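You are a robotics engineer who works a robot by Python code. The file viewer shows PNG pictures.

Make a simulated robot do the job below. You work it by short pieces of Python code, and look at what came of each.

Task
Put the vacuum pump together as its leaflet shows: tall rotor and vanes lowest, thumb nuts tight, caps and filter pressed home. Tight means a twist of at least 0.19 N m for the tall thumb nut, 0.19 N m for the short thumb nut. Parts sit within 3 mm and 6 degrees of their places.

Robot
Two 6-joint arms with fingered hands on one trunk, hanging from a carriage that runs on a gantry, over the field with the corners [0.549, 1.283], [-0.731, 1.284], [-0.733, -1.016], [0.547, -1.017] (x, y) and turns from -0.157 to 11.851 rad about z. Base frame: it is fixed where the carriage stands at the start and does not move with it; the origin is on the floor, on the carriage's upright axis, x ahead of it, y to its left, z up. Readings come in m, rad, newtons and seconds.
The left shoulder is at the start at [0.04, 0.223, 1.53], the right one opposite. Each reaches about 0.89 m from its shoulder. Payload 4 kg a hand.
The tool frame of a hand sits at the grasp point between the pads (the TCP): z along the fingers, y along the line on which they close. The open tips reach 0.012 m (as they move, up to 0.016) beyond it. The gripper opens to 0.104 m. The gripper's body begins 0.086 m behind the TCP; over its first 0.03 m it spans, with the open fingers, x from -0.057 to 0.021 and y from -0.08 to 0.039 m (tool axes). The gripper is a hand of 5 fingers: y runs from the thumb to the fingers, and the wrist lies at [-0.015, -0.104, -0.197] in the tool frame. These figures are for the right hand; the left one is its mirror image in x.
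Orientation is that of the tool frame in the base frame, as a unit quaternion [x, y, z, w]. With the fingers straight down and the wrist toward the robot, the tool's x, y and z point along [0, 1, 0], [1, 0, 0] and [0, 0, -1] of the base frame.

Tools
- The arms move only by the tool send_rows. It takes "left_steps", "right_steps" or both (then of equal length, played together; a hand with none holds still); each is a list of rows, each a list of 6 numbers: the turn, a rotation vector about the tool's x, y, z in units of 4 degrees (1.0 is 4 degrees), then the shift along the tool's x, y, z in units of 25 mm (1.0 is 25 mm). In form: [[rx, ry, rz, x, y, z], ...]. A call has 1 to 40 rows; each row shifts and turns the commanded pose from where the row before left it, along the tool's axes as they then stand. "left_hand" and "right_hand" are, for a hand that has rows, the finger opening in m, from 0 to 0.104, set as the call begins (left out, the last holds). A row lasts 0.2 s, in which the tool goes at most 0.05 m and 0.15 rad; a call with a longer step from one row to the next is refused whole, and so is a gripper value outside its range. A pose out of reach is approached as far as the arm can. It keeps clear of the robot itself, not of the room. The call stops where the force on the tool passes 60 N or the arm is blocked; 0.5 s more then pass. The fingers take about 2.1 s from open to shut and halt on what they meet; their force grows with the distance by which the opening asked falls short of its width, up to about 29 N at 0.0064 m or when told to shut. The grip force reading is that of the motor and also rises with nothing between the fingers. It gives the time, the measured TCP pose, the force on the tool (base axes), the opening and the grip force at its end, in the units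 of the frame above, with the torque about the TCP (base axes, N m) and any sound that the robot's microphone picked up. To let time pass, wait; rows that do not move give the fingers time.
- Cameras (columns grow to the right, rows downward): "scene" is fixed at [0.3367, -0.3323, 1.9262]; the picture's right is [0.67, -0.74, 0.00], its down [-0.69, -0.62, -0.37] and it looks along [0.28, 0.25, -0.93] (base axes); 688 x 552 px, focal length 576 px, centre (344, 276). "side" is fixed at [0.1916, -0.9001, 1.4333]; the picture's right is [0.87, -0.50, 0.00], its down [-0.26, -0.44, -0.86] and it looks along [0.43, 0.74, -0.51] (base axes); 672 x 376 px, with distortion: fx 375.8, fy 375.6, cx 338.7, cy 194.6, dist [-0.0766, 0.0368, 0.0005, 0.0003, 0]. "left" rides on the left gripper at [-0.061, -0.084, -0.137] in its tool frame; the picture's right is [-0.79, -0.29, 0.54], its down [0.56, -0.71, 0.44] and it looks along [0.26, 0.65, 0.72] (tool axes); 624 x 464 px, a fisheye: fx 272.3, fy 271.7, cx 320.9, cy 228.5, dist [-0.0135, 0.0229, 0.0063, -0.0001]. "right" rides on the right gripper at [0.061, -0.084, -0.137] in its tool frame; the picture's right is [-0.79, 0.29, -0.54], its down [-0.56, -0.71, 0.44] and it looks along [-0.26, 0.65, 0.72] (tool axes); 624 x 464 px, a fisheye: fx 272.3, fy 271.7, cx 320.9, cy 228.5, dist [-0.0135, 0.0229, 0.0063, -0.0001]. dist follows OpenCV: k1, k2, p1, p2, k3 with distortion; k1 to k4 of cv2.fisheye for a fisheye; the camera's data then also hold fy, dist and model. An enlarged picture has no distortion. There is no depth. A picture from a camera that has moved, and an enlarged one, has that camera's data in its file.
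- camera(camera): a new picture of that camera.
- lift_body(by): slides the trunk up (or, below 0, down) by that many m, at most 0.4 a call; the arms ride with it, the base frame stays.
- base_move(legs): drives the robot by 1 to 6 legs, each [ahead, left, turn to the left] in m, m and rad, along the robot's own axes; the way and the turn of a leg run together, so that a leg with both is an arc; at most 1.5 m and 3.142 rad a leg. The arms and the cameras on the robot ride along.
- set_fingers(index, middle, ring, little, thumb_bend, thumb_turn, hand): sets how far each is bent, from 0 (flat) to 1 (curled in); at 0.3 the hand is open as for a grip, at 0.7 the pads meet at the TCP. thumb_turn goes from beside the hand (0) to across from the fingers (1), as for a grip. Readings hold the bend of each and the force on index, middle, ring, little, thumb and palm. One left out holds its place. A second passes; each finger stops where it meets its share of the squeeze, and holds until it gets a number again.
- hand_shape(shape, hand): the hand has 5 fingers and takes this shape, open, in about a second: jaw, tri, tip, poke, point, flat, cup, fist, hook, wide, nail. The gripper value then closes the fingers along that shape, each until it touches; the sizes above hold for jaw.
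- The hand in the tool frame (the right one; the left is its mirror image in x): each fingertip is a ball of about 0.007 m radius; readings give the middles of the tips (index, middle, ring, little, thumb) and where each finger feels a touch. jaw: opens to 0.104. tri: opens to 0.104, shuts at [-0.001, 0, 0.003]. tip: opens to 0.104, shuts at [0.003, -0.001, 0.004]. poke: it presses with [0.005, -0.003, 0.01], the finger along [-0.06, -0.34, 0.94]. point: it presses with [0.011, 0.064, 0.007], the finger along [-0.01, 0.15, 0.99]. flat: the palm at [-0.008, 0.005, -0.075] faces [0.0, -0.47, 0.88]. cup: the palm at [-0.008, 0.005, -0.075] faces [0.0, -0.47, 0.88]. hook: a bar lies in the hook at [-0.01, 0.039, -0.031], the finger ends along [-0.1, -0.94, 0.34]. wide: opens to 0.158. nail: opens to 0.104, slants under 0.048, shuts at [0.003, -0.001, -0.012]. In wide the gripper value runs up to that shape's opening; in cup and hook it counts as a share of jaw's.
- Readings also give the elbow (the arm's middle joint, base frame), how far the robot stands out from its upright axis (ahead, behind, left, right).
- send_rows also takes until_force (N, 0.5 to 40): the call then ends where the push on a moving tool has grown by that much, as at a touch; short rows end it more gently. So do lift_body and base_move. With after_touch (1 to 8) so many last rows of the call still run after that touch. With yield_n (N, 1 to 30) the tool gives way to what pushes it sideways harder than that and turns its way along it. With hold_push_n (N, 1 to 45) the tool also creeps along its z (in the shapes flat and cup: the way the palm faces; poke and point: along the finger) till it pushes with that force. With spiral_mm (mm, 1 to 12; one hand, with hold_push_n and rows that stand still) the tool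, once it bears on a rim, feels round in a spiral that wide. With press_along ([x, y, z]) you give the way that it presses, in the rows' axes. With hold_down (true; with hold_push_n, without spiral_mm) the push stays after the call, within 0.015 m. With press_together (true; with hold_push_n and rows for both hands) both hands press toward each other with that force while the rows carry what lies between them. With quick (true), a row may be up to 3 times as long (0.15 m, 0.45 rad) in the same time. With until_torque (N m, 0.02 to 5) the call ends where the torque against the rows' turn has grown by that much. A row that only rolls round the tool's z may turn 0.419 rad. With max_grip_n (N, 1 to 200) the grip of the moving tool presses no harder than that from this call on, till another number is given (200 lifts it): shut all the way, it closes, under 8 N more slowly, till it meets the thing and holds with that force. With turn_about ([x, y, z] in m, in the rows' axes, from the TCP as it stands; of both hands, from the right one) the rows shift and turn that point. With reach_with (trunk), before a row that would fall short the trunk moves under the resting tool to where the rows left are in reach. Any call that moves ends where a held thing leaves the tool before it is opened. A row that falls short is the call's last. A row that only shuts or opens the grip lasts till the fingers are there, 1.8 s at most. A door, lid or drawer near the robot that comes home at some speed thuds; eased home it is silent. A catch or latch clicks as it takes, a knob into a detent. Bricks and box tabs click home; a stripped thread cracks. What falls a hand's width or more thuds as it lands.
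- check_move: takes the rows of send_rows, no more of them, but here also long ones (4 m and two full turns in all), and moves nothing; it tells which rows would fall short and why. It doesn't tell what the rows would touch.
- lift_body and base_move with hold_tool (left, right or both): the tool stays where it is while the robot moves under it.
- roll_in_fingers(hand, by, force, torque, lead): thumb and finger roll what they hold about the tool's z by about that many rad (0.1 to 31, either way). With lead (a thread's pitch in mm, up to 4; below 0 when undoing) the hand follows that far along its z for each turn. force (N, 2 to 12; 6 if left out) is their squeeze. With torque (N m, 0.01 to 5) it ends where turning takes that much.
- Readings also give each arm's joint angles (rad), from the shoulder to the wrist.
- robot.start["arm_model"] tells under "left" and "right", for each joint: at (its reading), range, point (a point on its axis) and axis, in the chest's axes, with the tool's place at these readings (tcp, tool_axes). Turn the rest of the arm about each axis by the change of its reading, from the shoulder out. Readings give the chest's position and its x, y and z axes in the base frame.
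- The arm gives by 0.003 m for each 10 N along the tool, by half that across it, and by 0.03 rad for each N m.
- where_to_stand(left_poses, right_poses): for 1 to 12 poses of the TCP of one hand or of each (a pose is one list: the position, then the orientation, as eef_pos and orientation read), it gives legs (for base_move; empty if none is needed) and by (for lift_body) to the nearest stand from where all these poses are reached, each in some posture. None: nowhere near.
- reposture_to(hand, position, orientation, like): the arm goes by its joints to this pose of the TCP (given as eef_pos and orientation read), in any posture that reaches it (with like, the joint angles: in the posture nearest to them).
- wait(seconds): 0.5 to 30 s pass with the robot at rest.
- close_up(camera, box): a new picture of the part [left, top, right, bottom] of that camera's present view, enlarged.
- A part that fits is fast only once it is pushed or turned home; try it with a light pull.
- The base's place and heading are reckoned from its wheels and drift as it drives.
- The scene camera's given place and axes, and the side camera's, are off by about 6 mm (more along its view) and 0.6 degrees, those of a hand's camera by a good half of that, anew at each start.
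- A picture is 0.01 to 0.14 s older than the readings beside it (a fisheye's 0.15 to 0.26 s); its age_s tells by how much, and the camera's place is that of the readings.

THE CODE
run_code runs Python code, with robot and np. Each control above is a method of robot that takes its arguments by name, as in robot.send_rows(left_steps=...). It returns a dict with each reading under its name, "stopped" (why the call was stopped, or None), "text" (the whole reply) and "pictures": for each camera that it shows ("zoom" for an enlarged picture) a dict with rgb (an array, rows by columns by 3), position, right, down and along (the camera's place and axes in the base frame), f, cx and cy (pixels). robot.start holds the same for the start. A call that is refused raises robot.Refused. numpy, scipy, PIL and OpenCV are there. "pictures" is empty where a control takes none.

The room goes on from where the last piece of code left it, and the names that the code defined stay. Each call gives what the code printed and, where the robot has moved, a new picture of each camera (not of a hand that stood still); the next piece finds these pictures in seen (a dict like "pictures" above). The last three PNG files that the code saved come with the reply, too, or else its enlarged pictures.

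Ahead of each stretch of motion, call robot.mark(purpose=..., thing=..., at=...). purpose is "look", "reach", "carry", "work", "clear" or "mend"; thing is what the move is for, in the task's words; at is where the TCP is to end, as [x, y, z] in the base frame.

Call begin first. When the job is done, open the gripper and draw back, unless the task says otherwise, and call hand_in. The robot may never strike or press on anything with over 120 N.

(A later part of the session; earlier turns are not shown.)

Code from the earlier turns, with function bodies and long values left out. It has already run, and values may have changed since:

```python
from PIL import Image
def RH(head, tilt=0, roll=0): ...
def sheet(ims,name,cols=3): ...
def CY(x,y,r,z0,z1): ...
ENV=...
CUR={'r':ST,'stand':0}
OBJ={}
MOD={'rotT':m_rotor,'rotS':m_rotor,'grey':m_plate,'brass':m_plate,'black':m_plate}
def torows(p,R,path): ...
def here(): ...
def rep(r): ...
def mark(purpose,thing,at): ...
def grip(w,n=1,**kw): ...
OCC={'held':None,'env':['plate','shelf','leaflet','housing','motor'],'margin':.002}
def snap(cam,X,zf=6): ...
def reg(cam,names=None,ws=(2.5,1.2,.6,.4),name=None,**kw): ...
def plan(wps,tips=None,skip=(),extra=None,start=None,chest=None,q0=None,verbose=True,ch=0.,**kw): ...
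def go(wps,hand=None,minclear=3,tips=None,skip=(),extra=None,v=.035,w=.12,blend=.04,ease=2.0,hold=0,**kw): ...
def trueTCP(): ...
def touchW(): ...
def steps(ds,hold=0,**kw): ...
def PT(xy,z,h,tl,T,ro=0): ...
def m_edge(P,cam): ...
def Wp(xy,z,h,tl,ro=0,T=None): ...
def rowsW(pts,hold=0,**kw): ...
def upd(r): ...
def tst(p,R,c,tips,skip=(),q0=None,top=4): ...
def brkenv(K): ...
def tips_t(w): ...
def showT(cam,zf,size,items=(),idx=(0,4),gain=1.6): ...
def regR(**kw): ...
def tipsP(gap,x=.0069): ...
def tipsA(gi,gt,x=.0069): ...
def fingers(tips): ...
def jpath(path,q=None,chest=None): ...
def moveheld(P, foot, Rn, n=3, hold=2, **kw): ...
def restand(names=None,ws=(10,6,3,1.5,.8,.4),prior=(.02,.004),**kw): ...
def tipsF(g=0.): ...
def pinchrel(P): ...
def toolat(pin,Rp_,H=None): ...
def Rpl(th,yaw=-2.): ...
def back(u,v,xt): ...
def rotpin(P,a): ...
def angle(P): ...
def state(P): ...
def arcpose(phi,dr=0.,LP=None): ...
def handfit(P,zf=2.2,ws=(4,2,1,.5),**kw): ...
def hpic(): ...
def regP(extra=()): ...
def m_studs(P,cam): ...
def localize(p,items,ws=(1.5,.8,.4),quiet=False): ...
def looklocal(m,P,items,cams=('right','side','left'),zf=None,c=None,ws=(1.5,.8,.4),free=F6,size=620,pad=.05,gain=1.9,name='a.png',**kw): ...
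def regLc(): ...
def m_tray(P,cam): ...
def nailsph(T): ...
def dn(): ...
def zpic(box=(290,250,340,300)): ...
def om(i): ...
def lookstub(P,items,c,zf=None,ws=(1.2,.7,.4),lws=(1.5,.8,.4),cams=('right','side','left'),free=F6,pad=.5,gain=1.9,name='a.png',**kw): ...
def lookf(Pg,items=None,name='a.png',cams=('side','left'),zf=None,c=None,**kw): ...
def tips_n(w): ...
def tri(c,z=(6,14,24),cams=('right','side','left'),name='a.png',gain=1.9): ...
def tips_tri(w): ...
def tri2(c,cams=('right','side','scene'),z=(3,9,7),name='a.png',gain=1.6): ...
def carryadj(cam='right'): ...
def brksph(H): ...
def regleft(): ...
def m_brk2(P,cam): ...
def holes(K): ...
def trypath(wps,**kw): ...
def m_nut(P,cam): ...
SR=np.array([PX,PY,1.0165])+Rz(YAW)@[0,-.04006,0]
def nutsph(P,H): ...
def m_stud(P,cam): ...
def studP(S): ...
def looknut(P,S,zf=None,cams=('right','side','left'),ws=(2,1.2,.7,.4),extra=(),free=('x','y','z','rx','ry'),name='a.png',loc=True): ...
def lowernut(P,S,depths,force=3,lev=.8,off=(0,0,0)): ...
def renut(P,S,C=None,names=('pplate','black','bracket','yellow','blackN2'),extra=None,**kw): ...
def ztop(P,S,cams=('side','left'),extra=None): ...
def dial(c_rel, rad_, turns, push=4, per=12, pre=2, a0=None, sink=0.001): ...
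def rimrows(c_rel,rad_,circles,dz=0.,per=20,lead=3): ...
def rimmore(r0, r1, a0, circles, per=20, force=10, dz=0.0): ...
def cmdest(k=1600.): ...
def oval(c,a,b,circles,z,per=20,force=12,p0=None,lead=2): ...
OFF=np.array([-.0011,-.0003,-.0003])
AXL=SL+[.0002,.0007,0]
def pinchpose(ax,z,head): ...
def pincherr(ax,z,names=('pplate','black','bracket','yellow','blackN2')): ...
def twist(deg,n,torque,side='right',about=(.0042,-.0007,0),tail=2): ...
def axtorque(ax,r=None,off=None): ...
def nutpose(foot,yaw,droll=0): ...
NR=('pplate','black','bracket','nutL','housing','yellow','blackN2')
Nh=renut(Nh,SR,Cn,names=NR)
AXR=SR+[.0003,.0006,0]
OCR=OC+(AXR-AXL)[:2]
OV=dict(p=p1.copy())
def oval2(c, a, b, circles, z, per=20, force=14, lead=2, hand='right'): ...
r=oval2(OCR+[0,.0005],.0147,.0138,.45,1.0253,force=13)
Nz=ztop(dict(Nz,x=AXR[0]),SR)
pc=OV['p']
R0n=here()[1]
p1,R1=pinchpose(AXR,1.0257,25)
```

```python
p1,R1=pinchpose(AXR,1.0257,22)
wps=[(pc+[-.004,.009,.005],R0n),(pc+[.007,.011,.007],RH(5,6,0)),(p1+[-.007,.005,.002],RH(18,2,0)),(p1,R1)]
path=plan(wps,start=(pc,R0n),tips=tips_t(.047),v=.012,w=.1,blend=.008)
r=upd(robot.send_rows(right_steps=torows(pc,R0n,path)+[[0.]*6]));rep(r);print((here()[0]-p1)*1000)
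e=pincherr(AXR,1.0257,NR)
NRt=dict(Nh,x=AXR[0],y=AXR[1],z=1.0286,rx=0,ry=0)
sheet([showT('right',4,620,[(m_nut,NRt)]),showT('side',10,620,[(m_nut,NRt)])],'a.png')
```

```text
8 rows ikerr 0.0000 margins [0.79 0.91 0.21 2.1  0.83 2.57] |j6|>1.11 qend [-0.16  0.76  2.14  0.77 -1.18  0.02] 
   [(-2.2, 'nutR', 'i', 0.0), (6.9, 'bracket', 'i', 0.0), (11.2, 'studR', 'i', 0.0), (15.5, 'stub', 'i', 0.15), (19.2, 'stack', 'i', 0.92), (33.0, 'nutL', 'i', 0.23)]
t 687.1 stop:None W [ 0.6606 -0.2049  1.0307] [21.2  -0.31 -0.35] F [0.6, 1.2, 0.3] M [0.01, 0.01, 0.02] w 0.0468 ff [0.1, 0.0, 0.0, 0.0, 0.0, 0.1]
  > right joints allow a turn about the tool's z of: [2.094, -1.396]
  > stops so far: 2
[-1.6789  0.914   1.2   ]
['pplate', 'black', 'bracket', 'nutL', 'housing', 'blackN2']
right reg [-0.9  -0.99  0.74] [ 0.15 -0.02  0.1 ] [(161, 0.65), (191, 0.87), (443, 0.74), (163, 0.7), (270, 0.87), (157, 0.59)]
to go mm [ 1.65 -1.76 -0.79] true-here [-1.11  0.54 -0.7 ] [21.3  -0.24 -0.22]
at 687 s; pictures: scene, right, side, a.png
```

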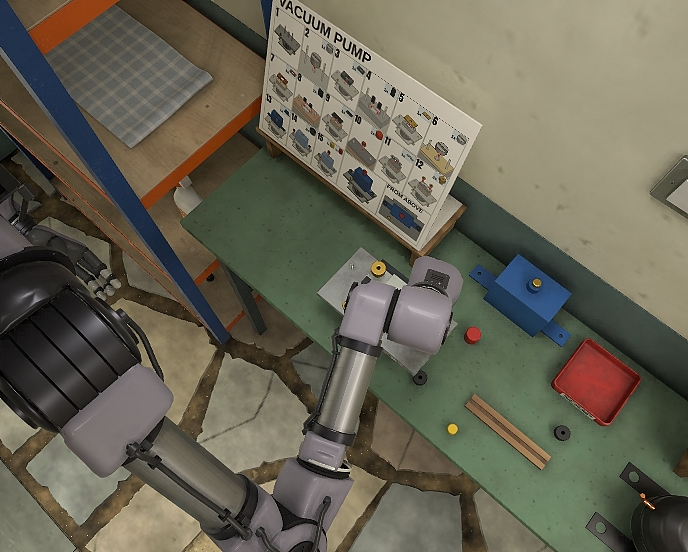

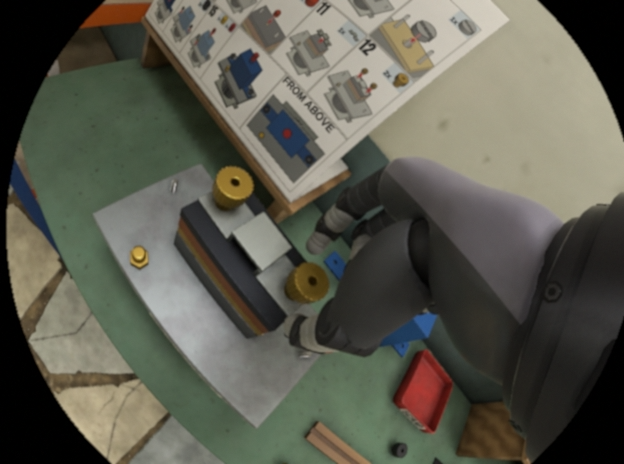

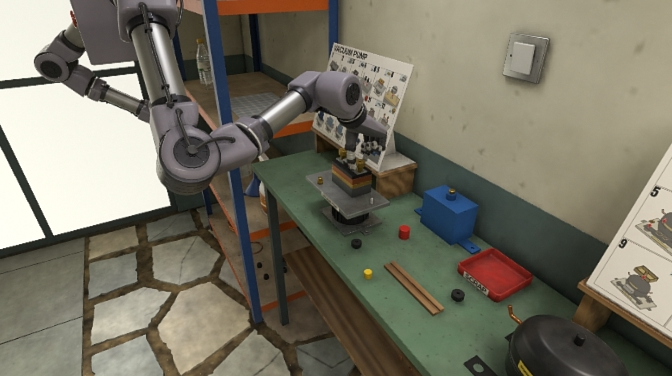

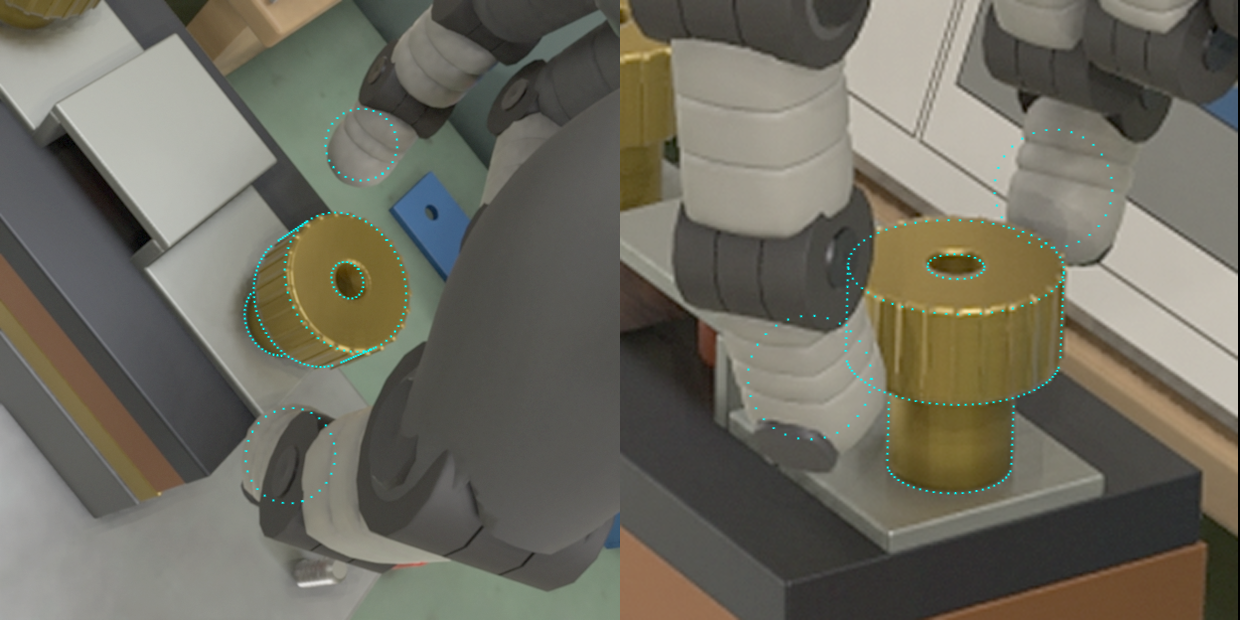

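```python
r=steps([[.6,-.2,-.4],[1.1,-.3,-.8]],right_hand=.034)
r=grip(0.,2,max_grip_n=20);print(touchW())
r=twist(52,18,.27,about=(.0035,-.0007,0));print(axtorque(AXR,r),r.get('right_mean force'),r['right_fingertips'][4])
tri(AXR+[0,0,.006],z=(4,10,16),gain=1.6)
```

```text
t 688.1 stop:None W [ 0.6609 -0.2055  1.0289] [21.2  -0.31 -0.35] F [-0.5, -0.4, 0.4] M [0.01, 0.01, 0.01] w 0.0335 ff [0.0, 0.0, 0.1, 0.0, 0.1, 0.0]
  > right joints allow a turn about the tool's z of: [2.094, -1.396]
  > stops so far: 2
  tip [ 0.6788 -0.1911  1.0248] None
t 689.8 stop:None W [ 0.6622 -0.204   1.0281] [21.2  -0.25 -0.45] F [1.0, 1.4, 0.1] M [0.05, -0.07, 0.05] w 0.0185 ff [13.9, 0.0, 0.0, 0.1, 11.6, 0.0]
  > right joints allow a turn about the tool's z of: [2.094, -1.396]
  > stops so far: 2
  tips [[0.0066, 0.0145, 0.0039], [-0.0103, -0.0036, -0.0548], [-0.0264, -0.0072, -0.0626], [-0.0418, -0.0108, -0.0669], [-0.001, -0.0168, 0.0025]] grip 16.6 bend [0.63, 0.98, 1.0, 1.0, 0.62, 1.0]
[array([ 0.6718, -0.1951,  1.0233]), None, None, None, array([ 0.6492, -0.2079,  1.0253])]
t 697.0 stop:None W [ 0.6557 -0.2133  1.0297] [-31.57   0.45  -1.3 ] F [-3.0, -17.7, -0.3] M [-0.03, -0.03, -0.11] w 0.016 ff [19.1, 0.1, 0.0, 0.1, 11.3, 0.0]
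  > right joints allow a turn about the tool's z of: [1.222, -2.269]
  > stops so far: 2
turned 52.77 [array([ 0.6662, -0.2102,  1.0263]), None, None, None, array([ 0.6511, -0.2105,  1.0297])]
-0.08 [-4.26, -17.81, 0.19] [-0.0035, -0.0096, 0.0004]
at 697 s; pictures: scene, right, side, a.png
```

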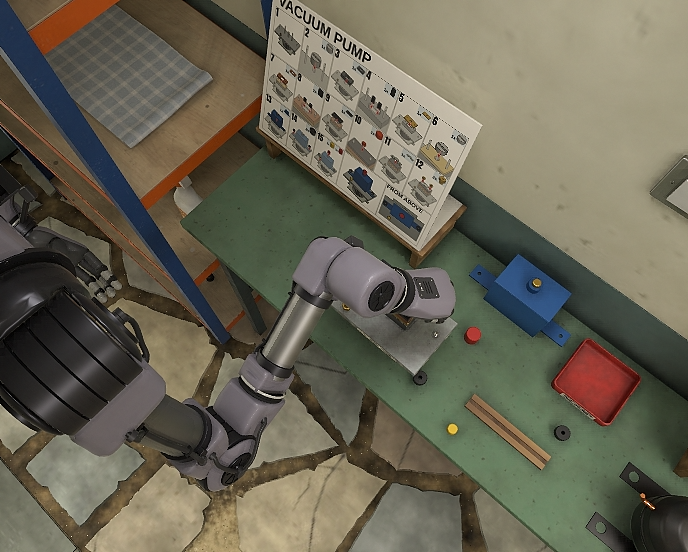

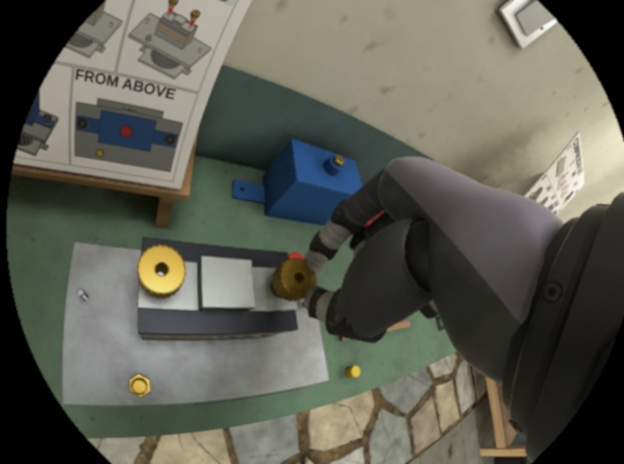

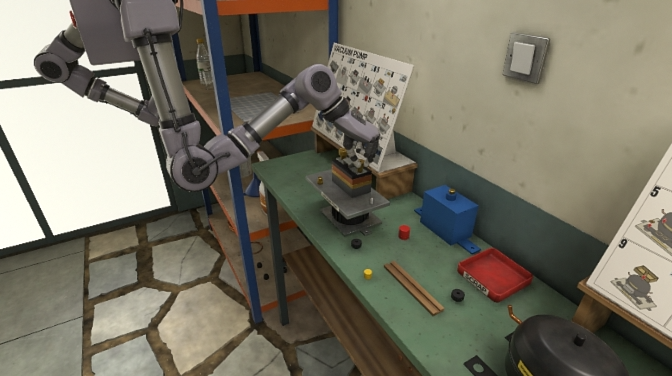

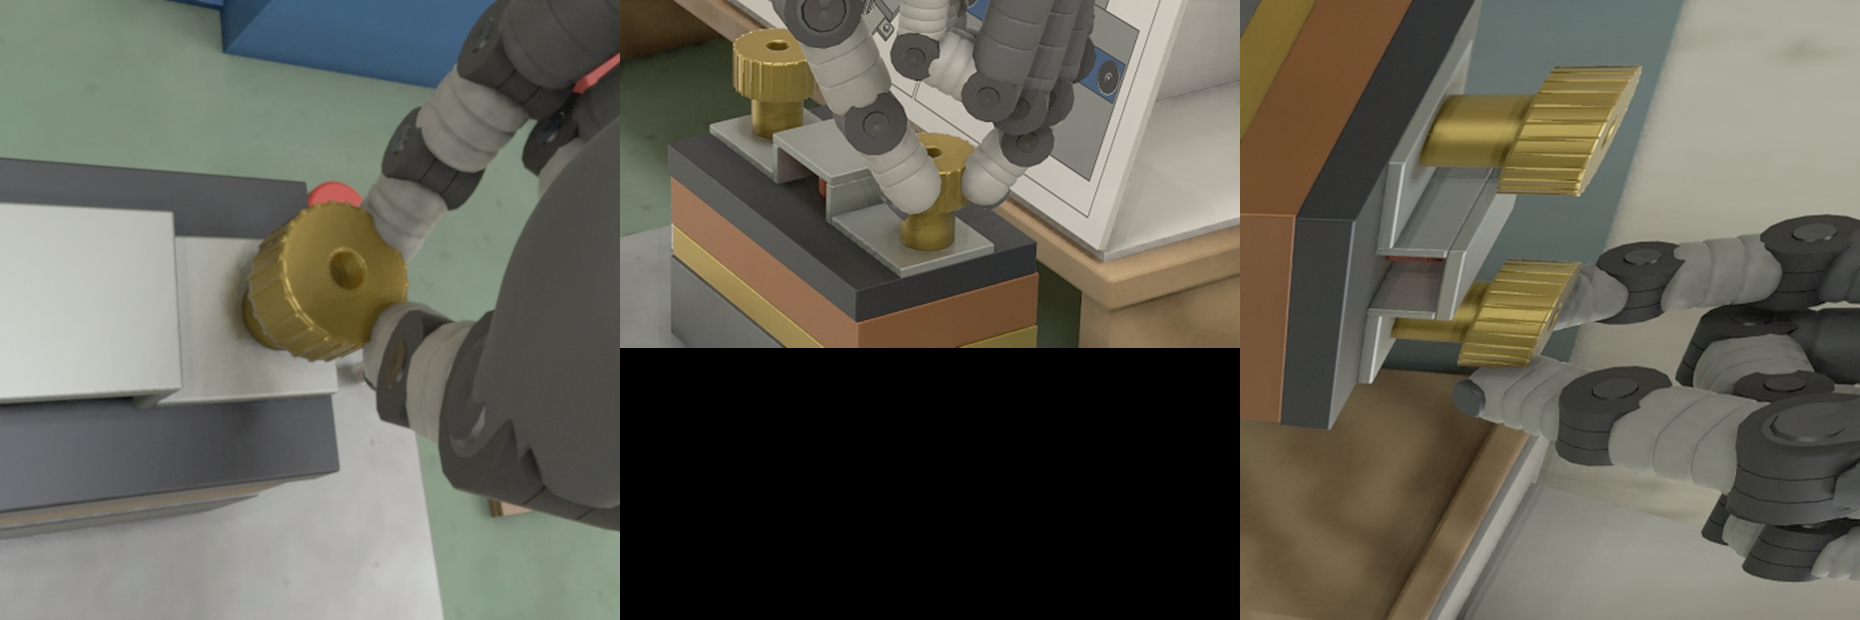

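```python
r=grip(.044,1,max_grip_n=200)
GT=np.array([-.0012,.0005,.0035])
def tripose(ax,z,head): R=RH(head);return np.array([ax[0],ax[1],z])-R@GT-OFF,R
p1,R1=tripose(AXR,1.0257,14);p0,R0n=here()
mark('work','tall thumb nut',p1)
go([(p0+[0,0,.012],R0n),(p1+[0,0,.022],R1)],v=.015,w=.14,blend=.01,minclear=0)
r=upd(robot.hand_shape(shape='tri',hand='right'));rep(r)
r=steps([[0,0,-1],[0,0,-4],[0,0,-9],[0,0,-14],[0,0,-18],[0,0,-20]],hold=2,right_hand=.04)
OCC['held']=None;reg('right',list(NR),prior=(.006,.004));pt,Rt=trueTCP();e=(np.r_[AXR[:2],1.0257]-pt-Rt@GT)*1000;print(e,CUR['r']['right_fingertips'])
regleft();Nz=ztop(dict(Nz,x=AXR[0]),SR)
sheet([showT('right',4,620,[(m_nut,NRt)],idx=(0,1,4)),showT('side',10,620,[(m_nut,NRt)],idx=(0,1,4))],'a.png')
```

```text
t 698.8 stop:None W [ 0.655  -0.2108  1.0286] [-31.58   0.3   -1.35] F [0.5, -1.3, 0.8] M [0.01, -0.01, -0.01] w 0.046 ff [0.1, 0.1, 0.0, 0.1, 0.0, 0.0]
  > right joints allow a turn about the tool's z of: [1.222, -2.269]
  > stops so far: 2
  tips [[0.0074, 0.0283, 0.0042], [-0.0104, -0.0043, -0.047], [-0.026, -0.0072, -0.055], [-0.0415, -0.0104, -0.0617], [-0.0006, -0.0315, 0.0021]] grip 0.1 bend [0.53, 0.93, 0.95, 0.96, 0.52, 1.0]
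9 rows ikerr 0.0000 margins [0.99 0.62 0.28 2.22 0.43 2.43] |j6|>1.26 qend [-0.16  0.73  2.22  0.64 -1.26  0.2 ] 
   [(9.7, 'nutR', 'i', 0.0), (20.1, 'bracket', 'i', 0.0), (21.4, 'stack', 'i', 0.0), (21.4, 'studR', 'i', 0.0), (34.7, 'stub', 't', 0.0), (53.1, 'nutL', 'i', 0.95)]
t 701.0 stop:None W [ 0.6628 -0.1963  1.0522] [14.71  0.4   0.6 ] F [1.1, -0.4, 0.1] M [0.03, -0.02, 0.0] w 0.0447 ff [0.0, 0.0, 0.0, 0.0, 0.1, 0.0]
  > right joints allow a turn about the tool's z of: [1.92, -1.571]
  > stops so far: 2
  miss mm [3.52 4.84 0.7 ] deg [ 0.68 -0.24  0.71]
t 701.9 stop:None W [ 0.6627 -0.196   1.052 ] [14.8   0.34  0.69] F [-0.5, -0.7, 0.1] M [-0.05, 0.02, -0.01] w 0.0945 ff [0.0, 0.0, 0.1, 0.0, 0.0, 0.0]
  > stops so far: 2
t 703.9 stop:None W [ 0.6624 -0.1968  1.0327] [14.8   0.34  0.69] F [-0.2, -0.3, 1.1] M [0.03, 0.0, 0.0] w 0.039 ff [0.0, 0.0, 0.1, 0.0, 0.1, 0.1]
  > right joints allow a turn about the tool's z of: [1.92, -1.571]
  > stops so far: 2
  tip [ 0.6867 -0.1817  1.0291] None
['pplate', 'black', 'bracket', 'nutL', 'blackN2']
right reg [-0.62 -1.35  0.83] [ 0.08 -0.    0.13] [(164, 0.66), (189, 0.81), (411, 0.64), (165, 0.61), (157, 0.66)]
[-2.7195 -5.0328 -3.6074] [[0.0083, 0.0273, 0.0039], [-0.0104, 0.0269, 0.0041], [-0.026, -0.0072, -0.055], [-0.0417, -0.01, -0.0611], [0.0004, -0.0278, 0.0033]]
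left reg [-1.03 -1.58  0.19] [ 0.11  0.1  -0.02] [(274, 0.65), (225, 0.74), (153, 0.99), (0, 0)]
top z mm [1028.37, 1028.68]
at 704 s; pictures: scene, right, left, side, a.png
```

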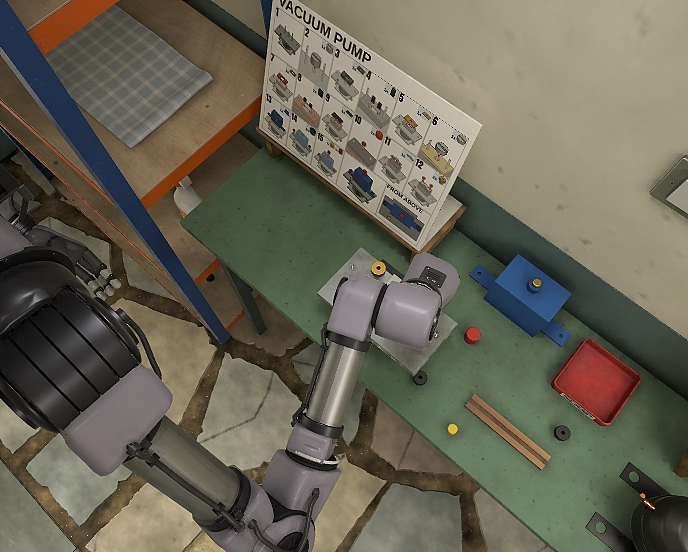

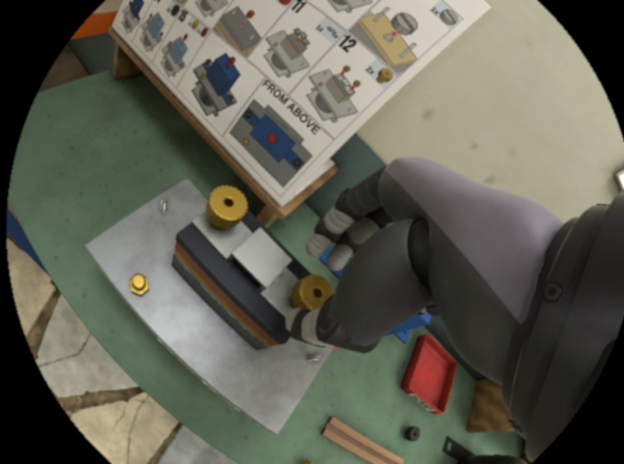

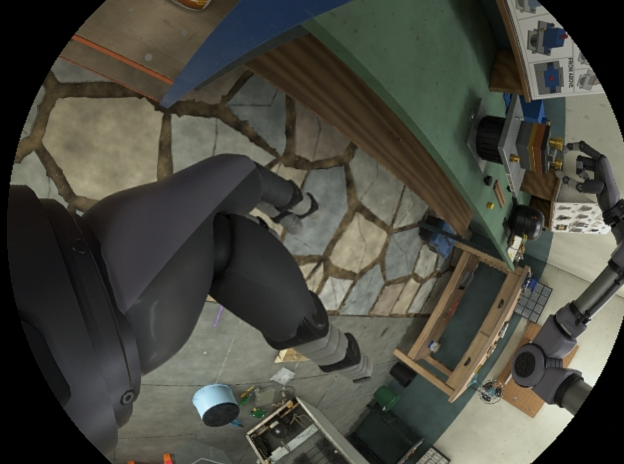

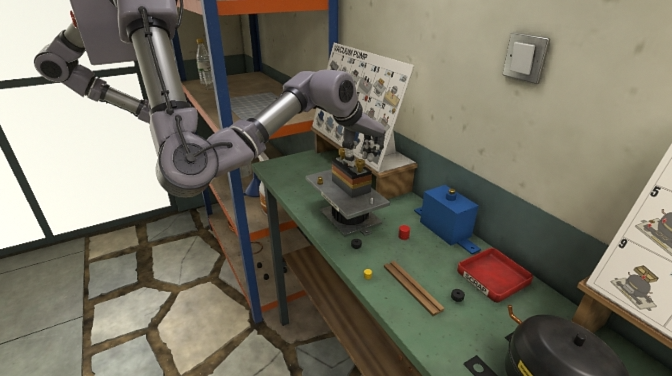

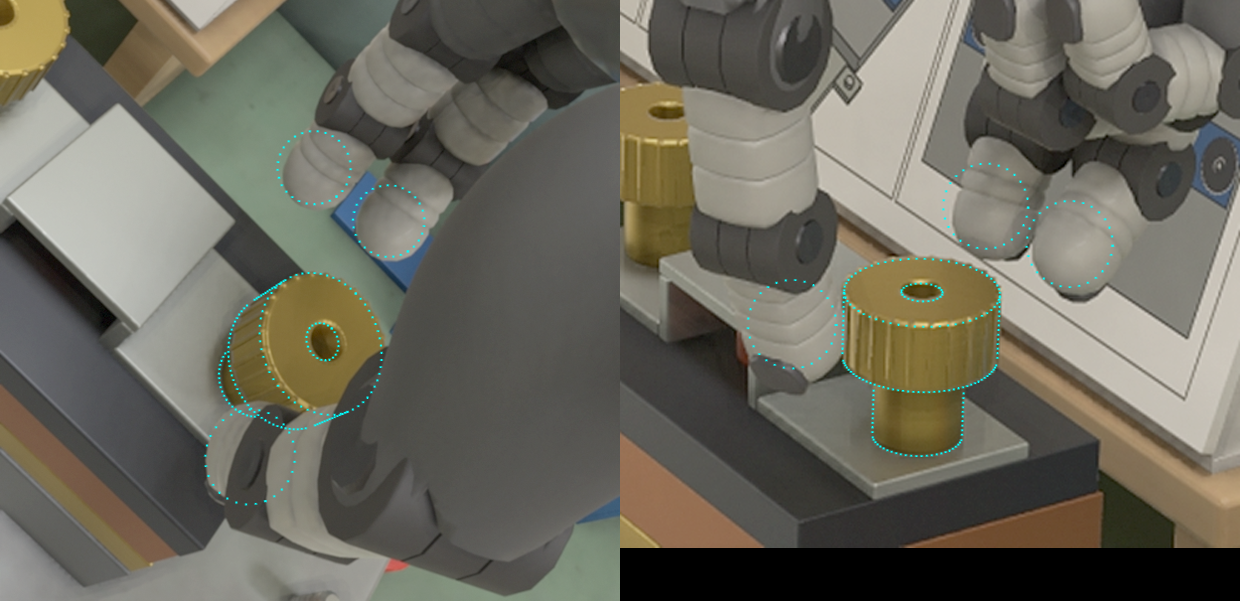

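```python
r=steps([[-1.2,-2.3,-1.5],[-2.4,-4.4,-3.2],[-2.6,-4.8,-3.8]],right_hand=.033)
r=grip(0.,2,max_grip_n=22);print(touchW())
r=twist(42,15,.27,about=(-.0012,.0005,0));print(axtorque(AXR,r),r.get('right_mean force'),r['right_fingertips'][4])
tri(AXR+[0,0,.006],z=(4,10,16),gain=1.6)
```

```text
t 704.9 stop:None W [ 0.6612 -0.1999  1.0272] [14.8   0.34  0.69] F [-0.1, -0.1, -1.0] M [0.02, 0.0, 0.03] w 0.0323 ff [0.1, 0.0, 0.0, 0.0, 0.0, 0.0]
  > right joints allow a turn about the tool's z of: [1.92, -1.571]
  > stops so far: 2
  tip [ 0.6817 -0.1872  1.0234] None
t 706.4 stop:None W [ 0.6613 -0.2     1.027 ] [14.8   0.43  0.76] F [1.1, -0.6, 0.0] M [0.04, -0.03, 0.02] w 0.0158 ff [8.0, 6.6, 0.0, 0.1, 13.5, 0.1]
  > right joints allow a turn about the tool's z of: [1.92, -1.571]
  > stops so far: 2
  tips [[0.0075, 0.0137, 0.004], [-0.0097, 0.0124, 0.0024], [-0.0257, -0.007, -0.0591], [-0.0418, -0.0107, -0.0647], [-0.0009, -0.0175, 0.0026]] grip 15.7 bend [0.65, 0.67, 0.97, 0.98, 0.62, 1.0]
[array([ 0.6683, -0.1922,  1.0229]), array([ 0.6707, -0.2045,  1.0245]), None, None, array([ 0.649 , -0.2034,  1.0239])]
t 708.7 stop:stopped in row 7 (right hand): the torque grew by the amount asked; the commanded pose is now the measured one W [ 0.6615 -0.1995  1.0272] [-1.04  0.4   0.73] F [0.4, -1.8, -0.1] M [0.04, -0.02, 0.29] w 0.0126 ff [13.8, 9.8, 0.0, 0.0, 24.9, 0.0]
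  > right joints allow a turn about the tool's z of: [1.745, -1.745]
  > stops so far: 2
  > stopped in row 7 (right hand): the torque grew by the amount asked; the commanded pose is now the measured one
turned 15.85 [array([ 0.6709, -0.194 ,  1.0233]), array([ 0.6694, -0.2095,  1.0228]), None, None, array([ 0.6477, -0.2   ,  1.0243])]
0.286 None [-0.0024, -0.0181, 0.0027]
at 709 s; pictures: scene, right, side, a.png
```

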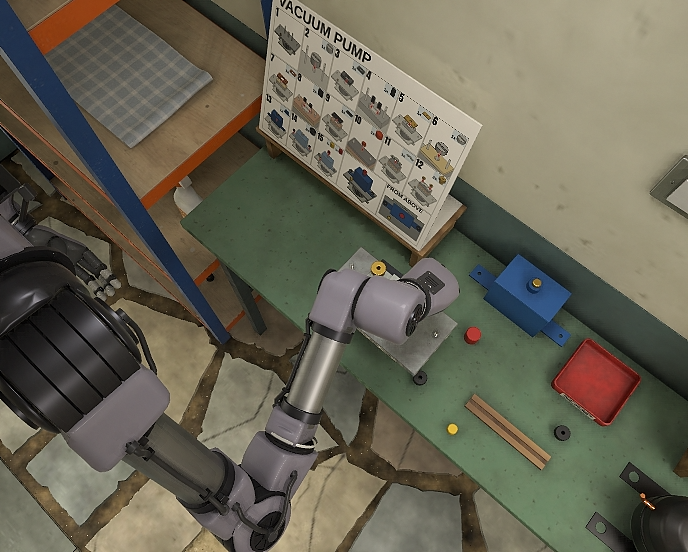

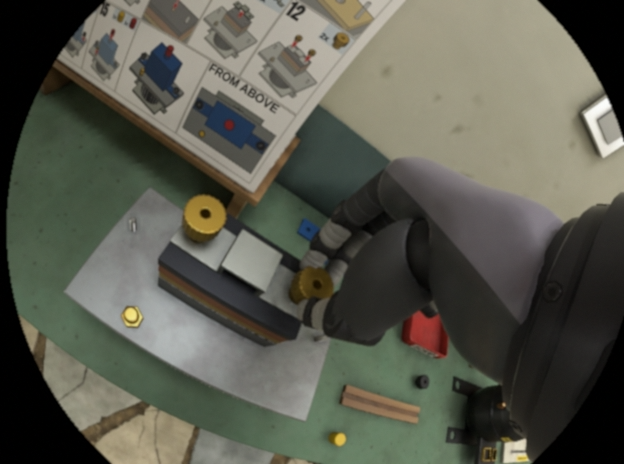

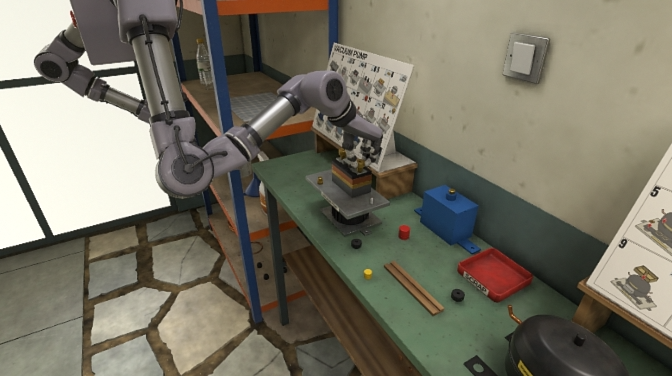

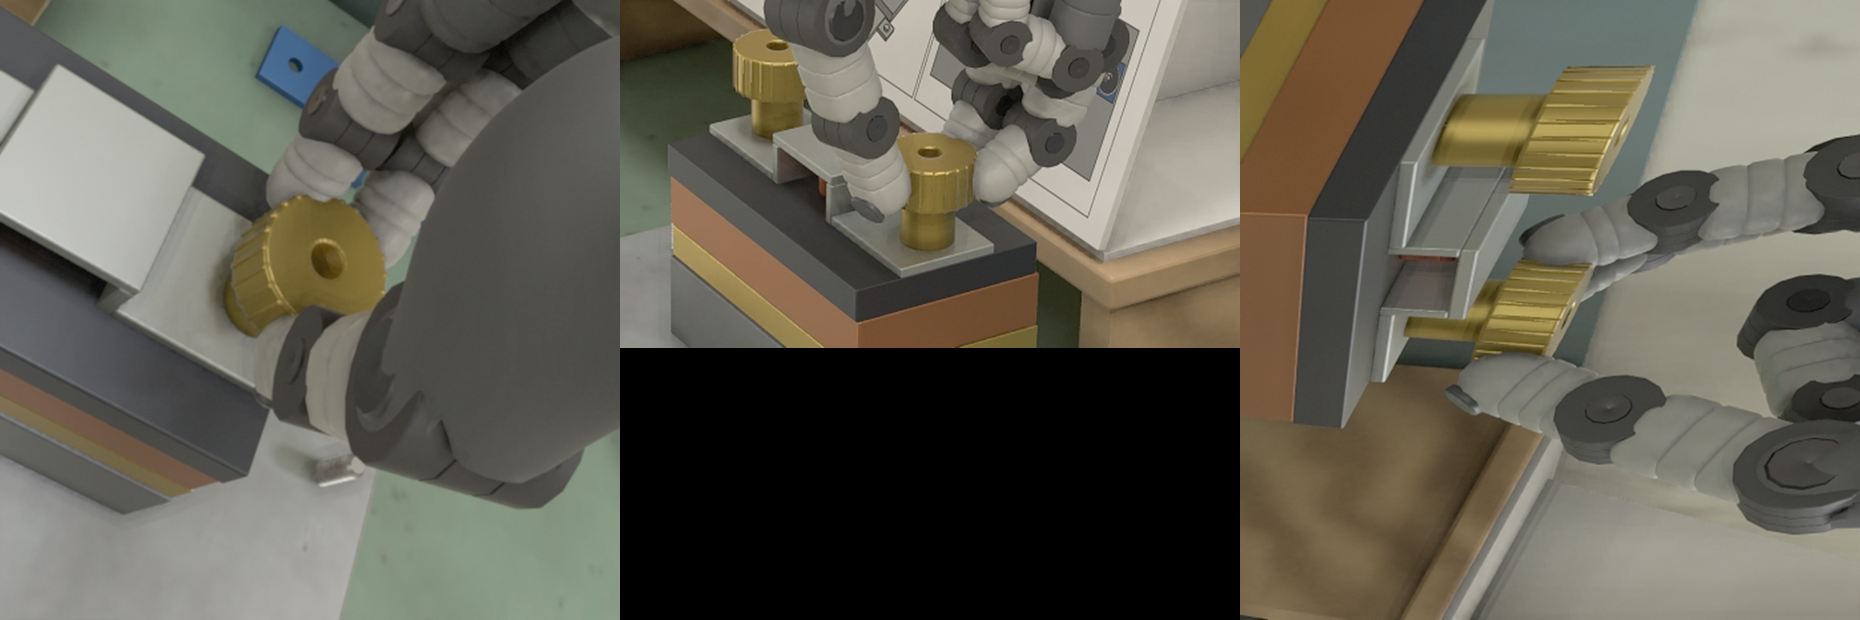

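```python
OBJ['nutR']=NRt;MOD['nutR']=m_nut
r=grip(.042,1,max_grip_n=200)
p1,R1=tripose(AXL,1.0257,12);p0,R0n=here()
mark('work','tall thumb nut',p1)
go([(p0+[0,0,.022],R0n),(p1+[0,0,.022],R1),(p1+[0,0,.003],R1)],v=.02,w=.12,blend=.014,minclear=2,hold=2,tips=tips_tri(.042))
OCC['held']=None;reg('right',['pplate','black','bracket','nutL','nutR','blackN2'],prior=(.006,.004));pt,Rt=trueTCP();e=(np.r_[AXL[:2],1.0257]-pt-Rt@GT)*1000;print(e)
if np.abs(e).max()<6:
    r=steps([e*.5,e],right_hand=.033)
    r=grip(0.,2,max_grip_n=22);print(touchW())
    r=twist(33,12,.27,about=(-.0012,.0005,0));print(axtorque(AXL,r),r.get('right_mean force'),r['right_fingertips'][4])
tri(AXL+[0,0,.006],z=(4,10,16),gain=1.6)
```

```text
t 710.2 stop:None W [ 0.6606 -0.2018  1.0275] [-1.45  0.4   0.57] F [-0.5, 0.3, 0.4] M [0.01, 0.02, -0.01] w 0.0415 ff [0.0, 0.0, 0.0, 0.0, 0.1, 0.1]
  > right joints allow a turn about the tool's z of: [1.745, -1.745]
  > stops so far: 2
  tips [[0.0079, 0.0286, 0.0041], [-0.0106, 0.0277, 0.0045], [-0.0263, -0.007, -0.056], [-0.0423, -0.0084, -0.0621], [0.0001, -0.0296, 0.0031]] grip 0.0 bend [0.54, 0.54, 0.95, 0.96, 0.54, 1.0]
9 rows ikerr 0.0000 margins [1.   0.59 0.24 2.49 0.44 2.65] |j6|>1.34 qend [-0.05  0.19  2.24  0.27 -1.52 -0.06] 
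   [(7.7, 'nutR', 't', 0.0), (8.7, 'nutL', 't', 0.95), (18.5, 'bracket', 'i', 0.0), (20.0, 'studR', 't', 0.0), (21.1, 'studL', 't', 0.95), (21.2, 'stack', 'm', 0.0)]
t 712.5 stop:None W [ 0.6586 -0.1184  1.0345] [11.94 -0.18 -0.14] F [0.7, 1.0, -0.5] M [-0.01, 0.02, -0.02] w 0.0419 ff [0.1, 0.0, 0.0, 0.0, 0.0, 0.1]
  > right joints allow a turn about the tool's z of: [0.698, -1.396]
  > stops so far: 2
  miss mm [-0.82  2.49  2.  ] deg [-0.18  0.14 -0.06]
['pplate', 'black', 'bracket', 'nutL', 'nutR', 'blackN2']
right reg [ 0.03 -1.57 -0.9 ] [-0.07  0.01 -0.04] [(177, 0.44), (226, 0.75), (183, 0.61), (136, 0.81), (119, 0.66), (156, 0.67)]
[ 0.5651 -1.6793 -3.9944]
t 713.4 stop:None W [ 0.6595 -0.1212  1.0299] [11.94 -0.18 -0.14] F [0.1, 0.6, -0.1] M [-0.02, -0.04, -0.01] w 0.0324 ff [0.0, 0.0, 0.1, 0.0, 0.1, 0.0]
  > right joints allow a turn about the tool's z of: [0.698, -1.396]
  > stops so far: 2
  tip [ 0.6787 -0.1089  1.0265] None
t 715.1 stop:None W [ 0.6598 -0.1211  1.0294] [11.94 -0.18 -0.14] F [-0.7, -1.0, 1.1] M [-0.02, -0.01, 0.03] w 0.0151 ff [8.4, 5.8, 0.0, 0.0, 14.4, 0.1]
  > right joints allow a turn about the tool's z of: [0.698, -1.396]
  > stops so far: 2
  tips [[0.0075, 0.0153, 0.0045], [-0.0091, 0.0124, 0.0024], [-0.0262, -0.0071, -0.0619], [-0.0421, -0.0097, -0.0669], [-0.0009, -0.0174, 0.0028]] grip 15.9 bend [0.64, 0.66, 0.99, 1.0, 0.63, 1.0]
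[array([ 0.6695, -0.1137,  1.0247]), array([ 0.6698, -0.1275,  1.0261]), None, None, array([ 0.6477, -0.1223,  1.0258])]
t 719.2 stop:None W [ 0.661  -0.1184  1.0291] [-20.35  -0.25   0.45] F [-1.6, 5.9, 0.1] M [-0.01, 0.01, 0.23] w 0.014 ff [14.0, 11.0, 0.1, 0.0, 21.5, 0.0]
  > right joints allow a turn about the tool's z of: [0.175, -2.094]
  > stops so far: 2
turned 32.29 [array([ 0.6707, -0.1175,  1.0259]), array([ 0.6685, -0.13  ,  1.0254]), None, None, array([ 0.649 , -0.1151,  1.0262])]
0.24 [-1.5, 5.19, 0.7] [-0.0009, -0.0174, 0.0028]
at 719 s; pictures: scene, right, side, a.png
```

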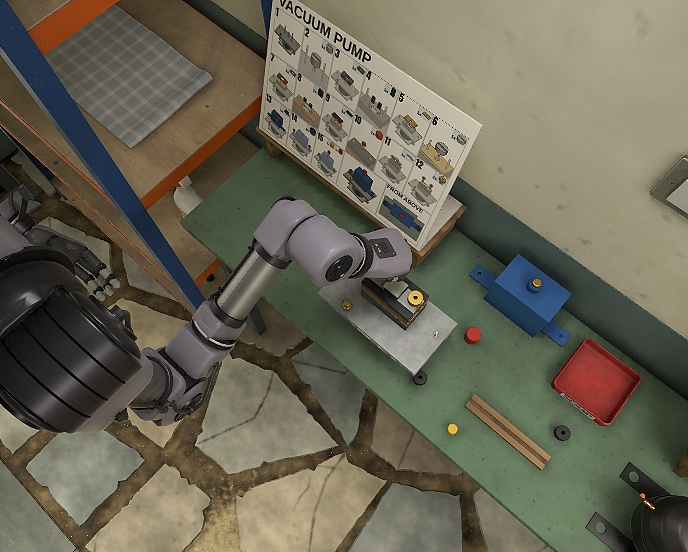

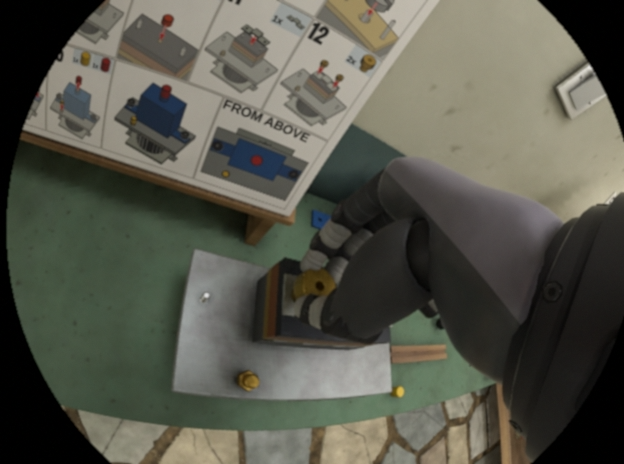

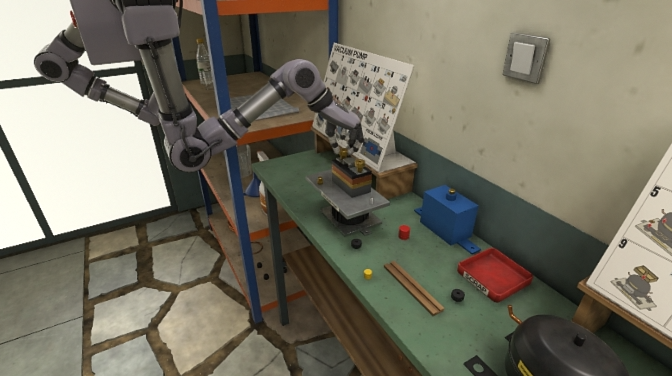

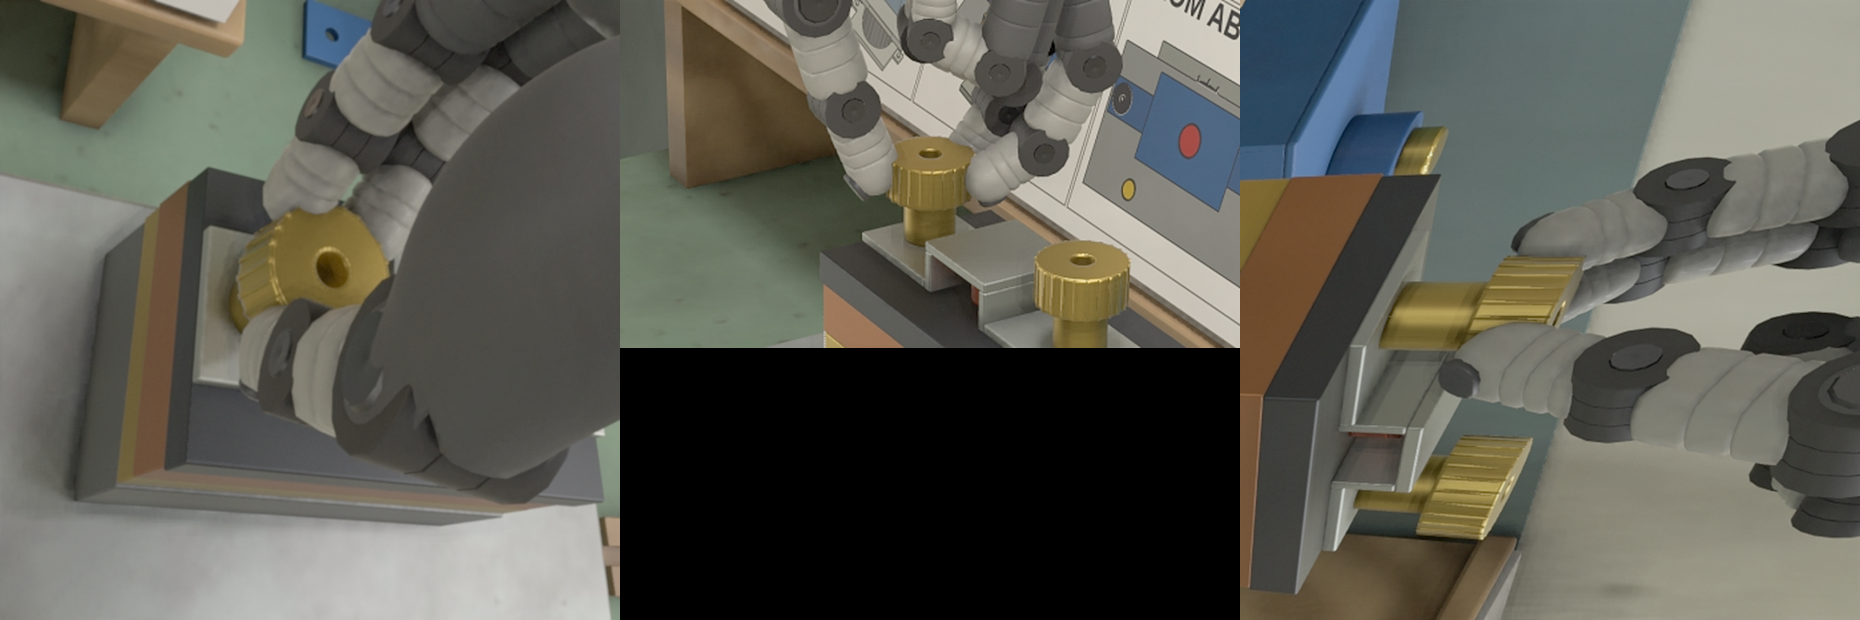

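```python
import glob,os
fs=sorted(glob.glob('*_zoom.png'),key=lambda s:int(s.split('_')[0]));print(len(fs),fs[-30:])
ims=[Image.open(f).convert('RGB') for f in fs[-18:]]
print([i.size for i in ims])
sheet([i.resize((310,int(310*i.height/i.width))) for i in ims],'a.png',6)
```

```text
0 []
[]
Traceback (most recent call last):
  File "code363", line 5, in <module>
    sheet([i.resize((310,int(310*i.height/i.width))) for i in ims],'a.png',6)
    ~~~~~^^^^^^^^^^^^^^^^^^^^^^^^^^^^^^^^^^^^^^^^^^^^^^^^^^^^^^^^^^^^^^^^^^^^
  File "code9", line 38, in sheet
    w=max(i.width for i in ims);h=max(i.height for i in ims)
ValueError: max() iterable argument is empty
at 719 s; pictures: none, as the robot has not moved
```

```python
def knurl(ax,z=1.0228,cam='side',zf=24): return snap(cam,np.array([ax[0],ax[1],z]),zf)
k0=knurl(AXL)
r=upd(robot.send_rows(right_steps=[[0,0,.5,0,0,0]]*4+[[0.]*6]*2,turn_about=[-.0012,.0005,0],max_grip_n=200,until_torque=.07));rep(r);print(axtorque(AXL,r),r.get('right_mean force'),touchW())
k1=knurl(AXL)
sheet([Image.fromarray((255*(p['rgb']/255.)**(1/1.4)).astype(np.uint8)).resize((1008,564)) for p in (k0,k1)],'a.png',1)
```

```text
t 720.9 stop:None W [ 0.6613 -0.1187  1.029 ] [-28.65   0.14   0.45] F [-0.5, 5.4, 0.8] M [0.0, 0.01, 0.25] w 0.0129 ff [18.3, 14.5, 0.1, 0.1, 27.1, 0.0]
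  > right joints allow a turn about the tool's z of: [0.0, -2.094]
  > stops so far: 2
0.257 [-0.62, 4.79, 0.46] [array([ 0.6709, -0.1199,  1.0254]), array([ 0.667 , -0.1303,  1.0253]), None, None, array([ 0.6508, -0.1127,  1.0259])]
at 721 s; pictures: scene, right, side, a.png
```

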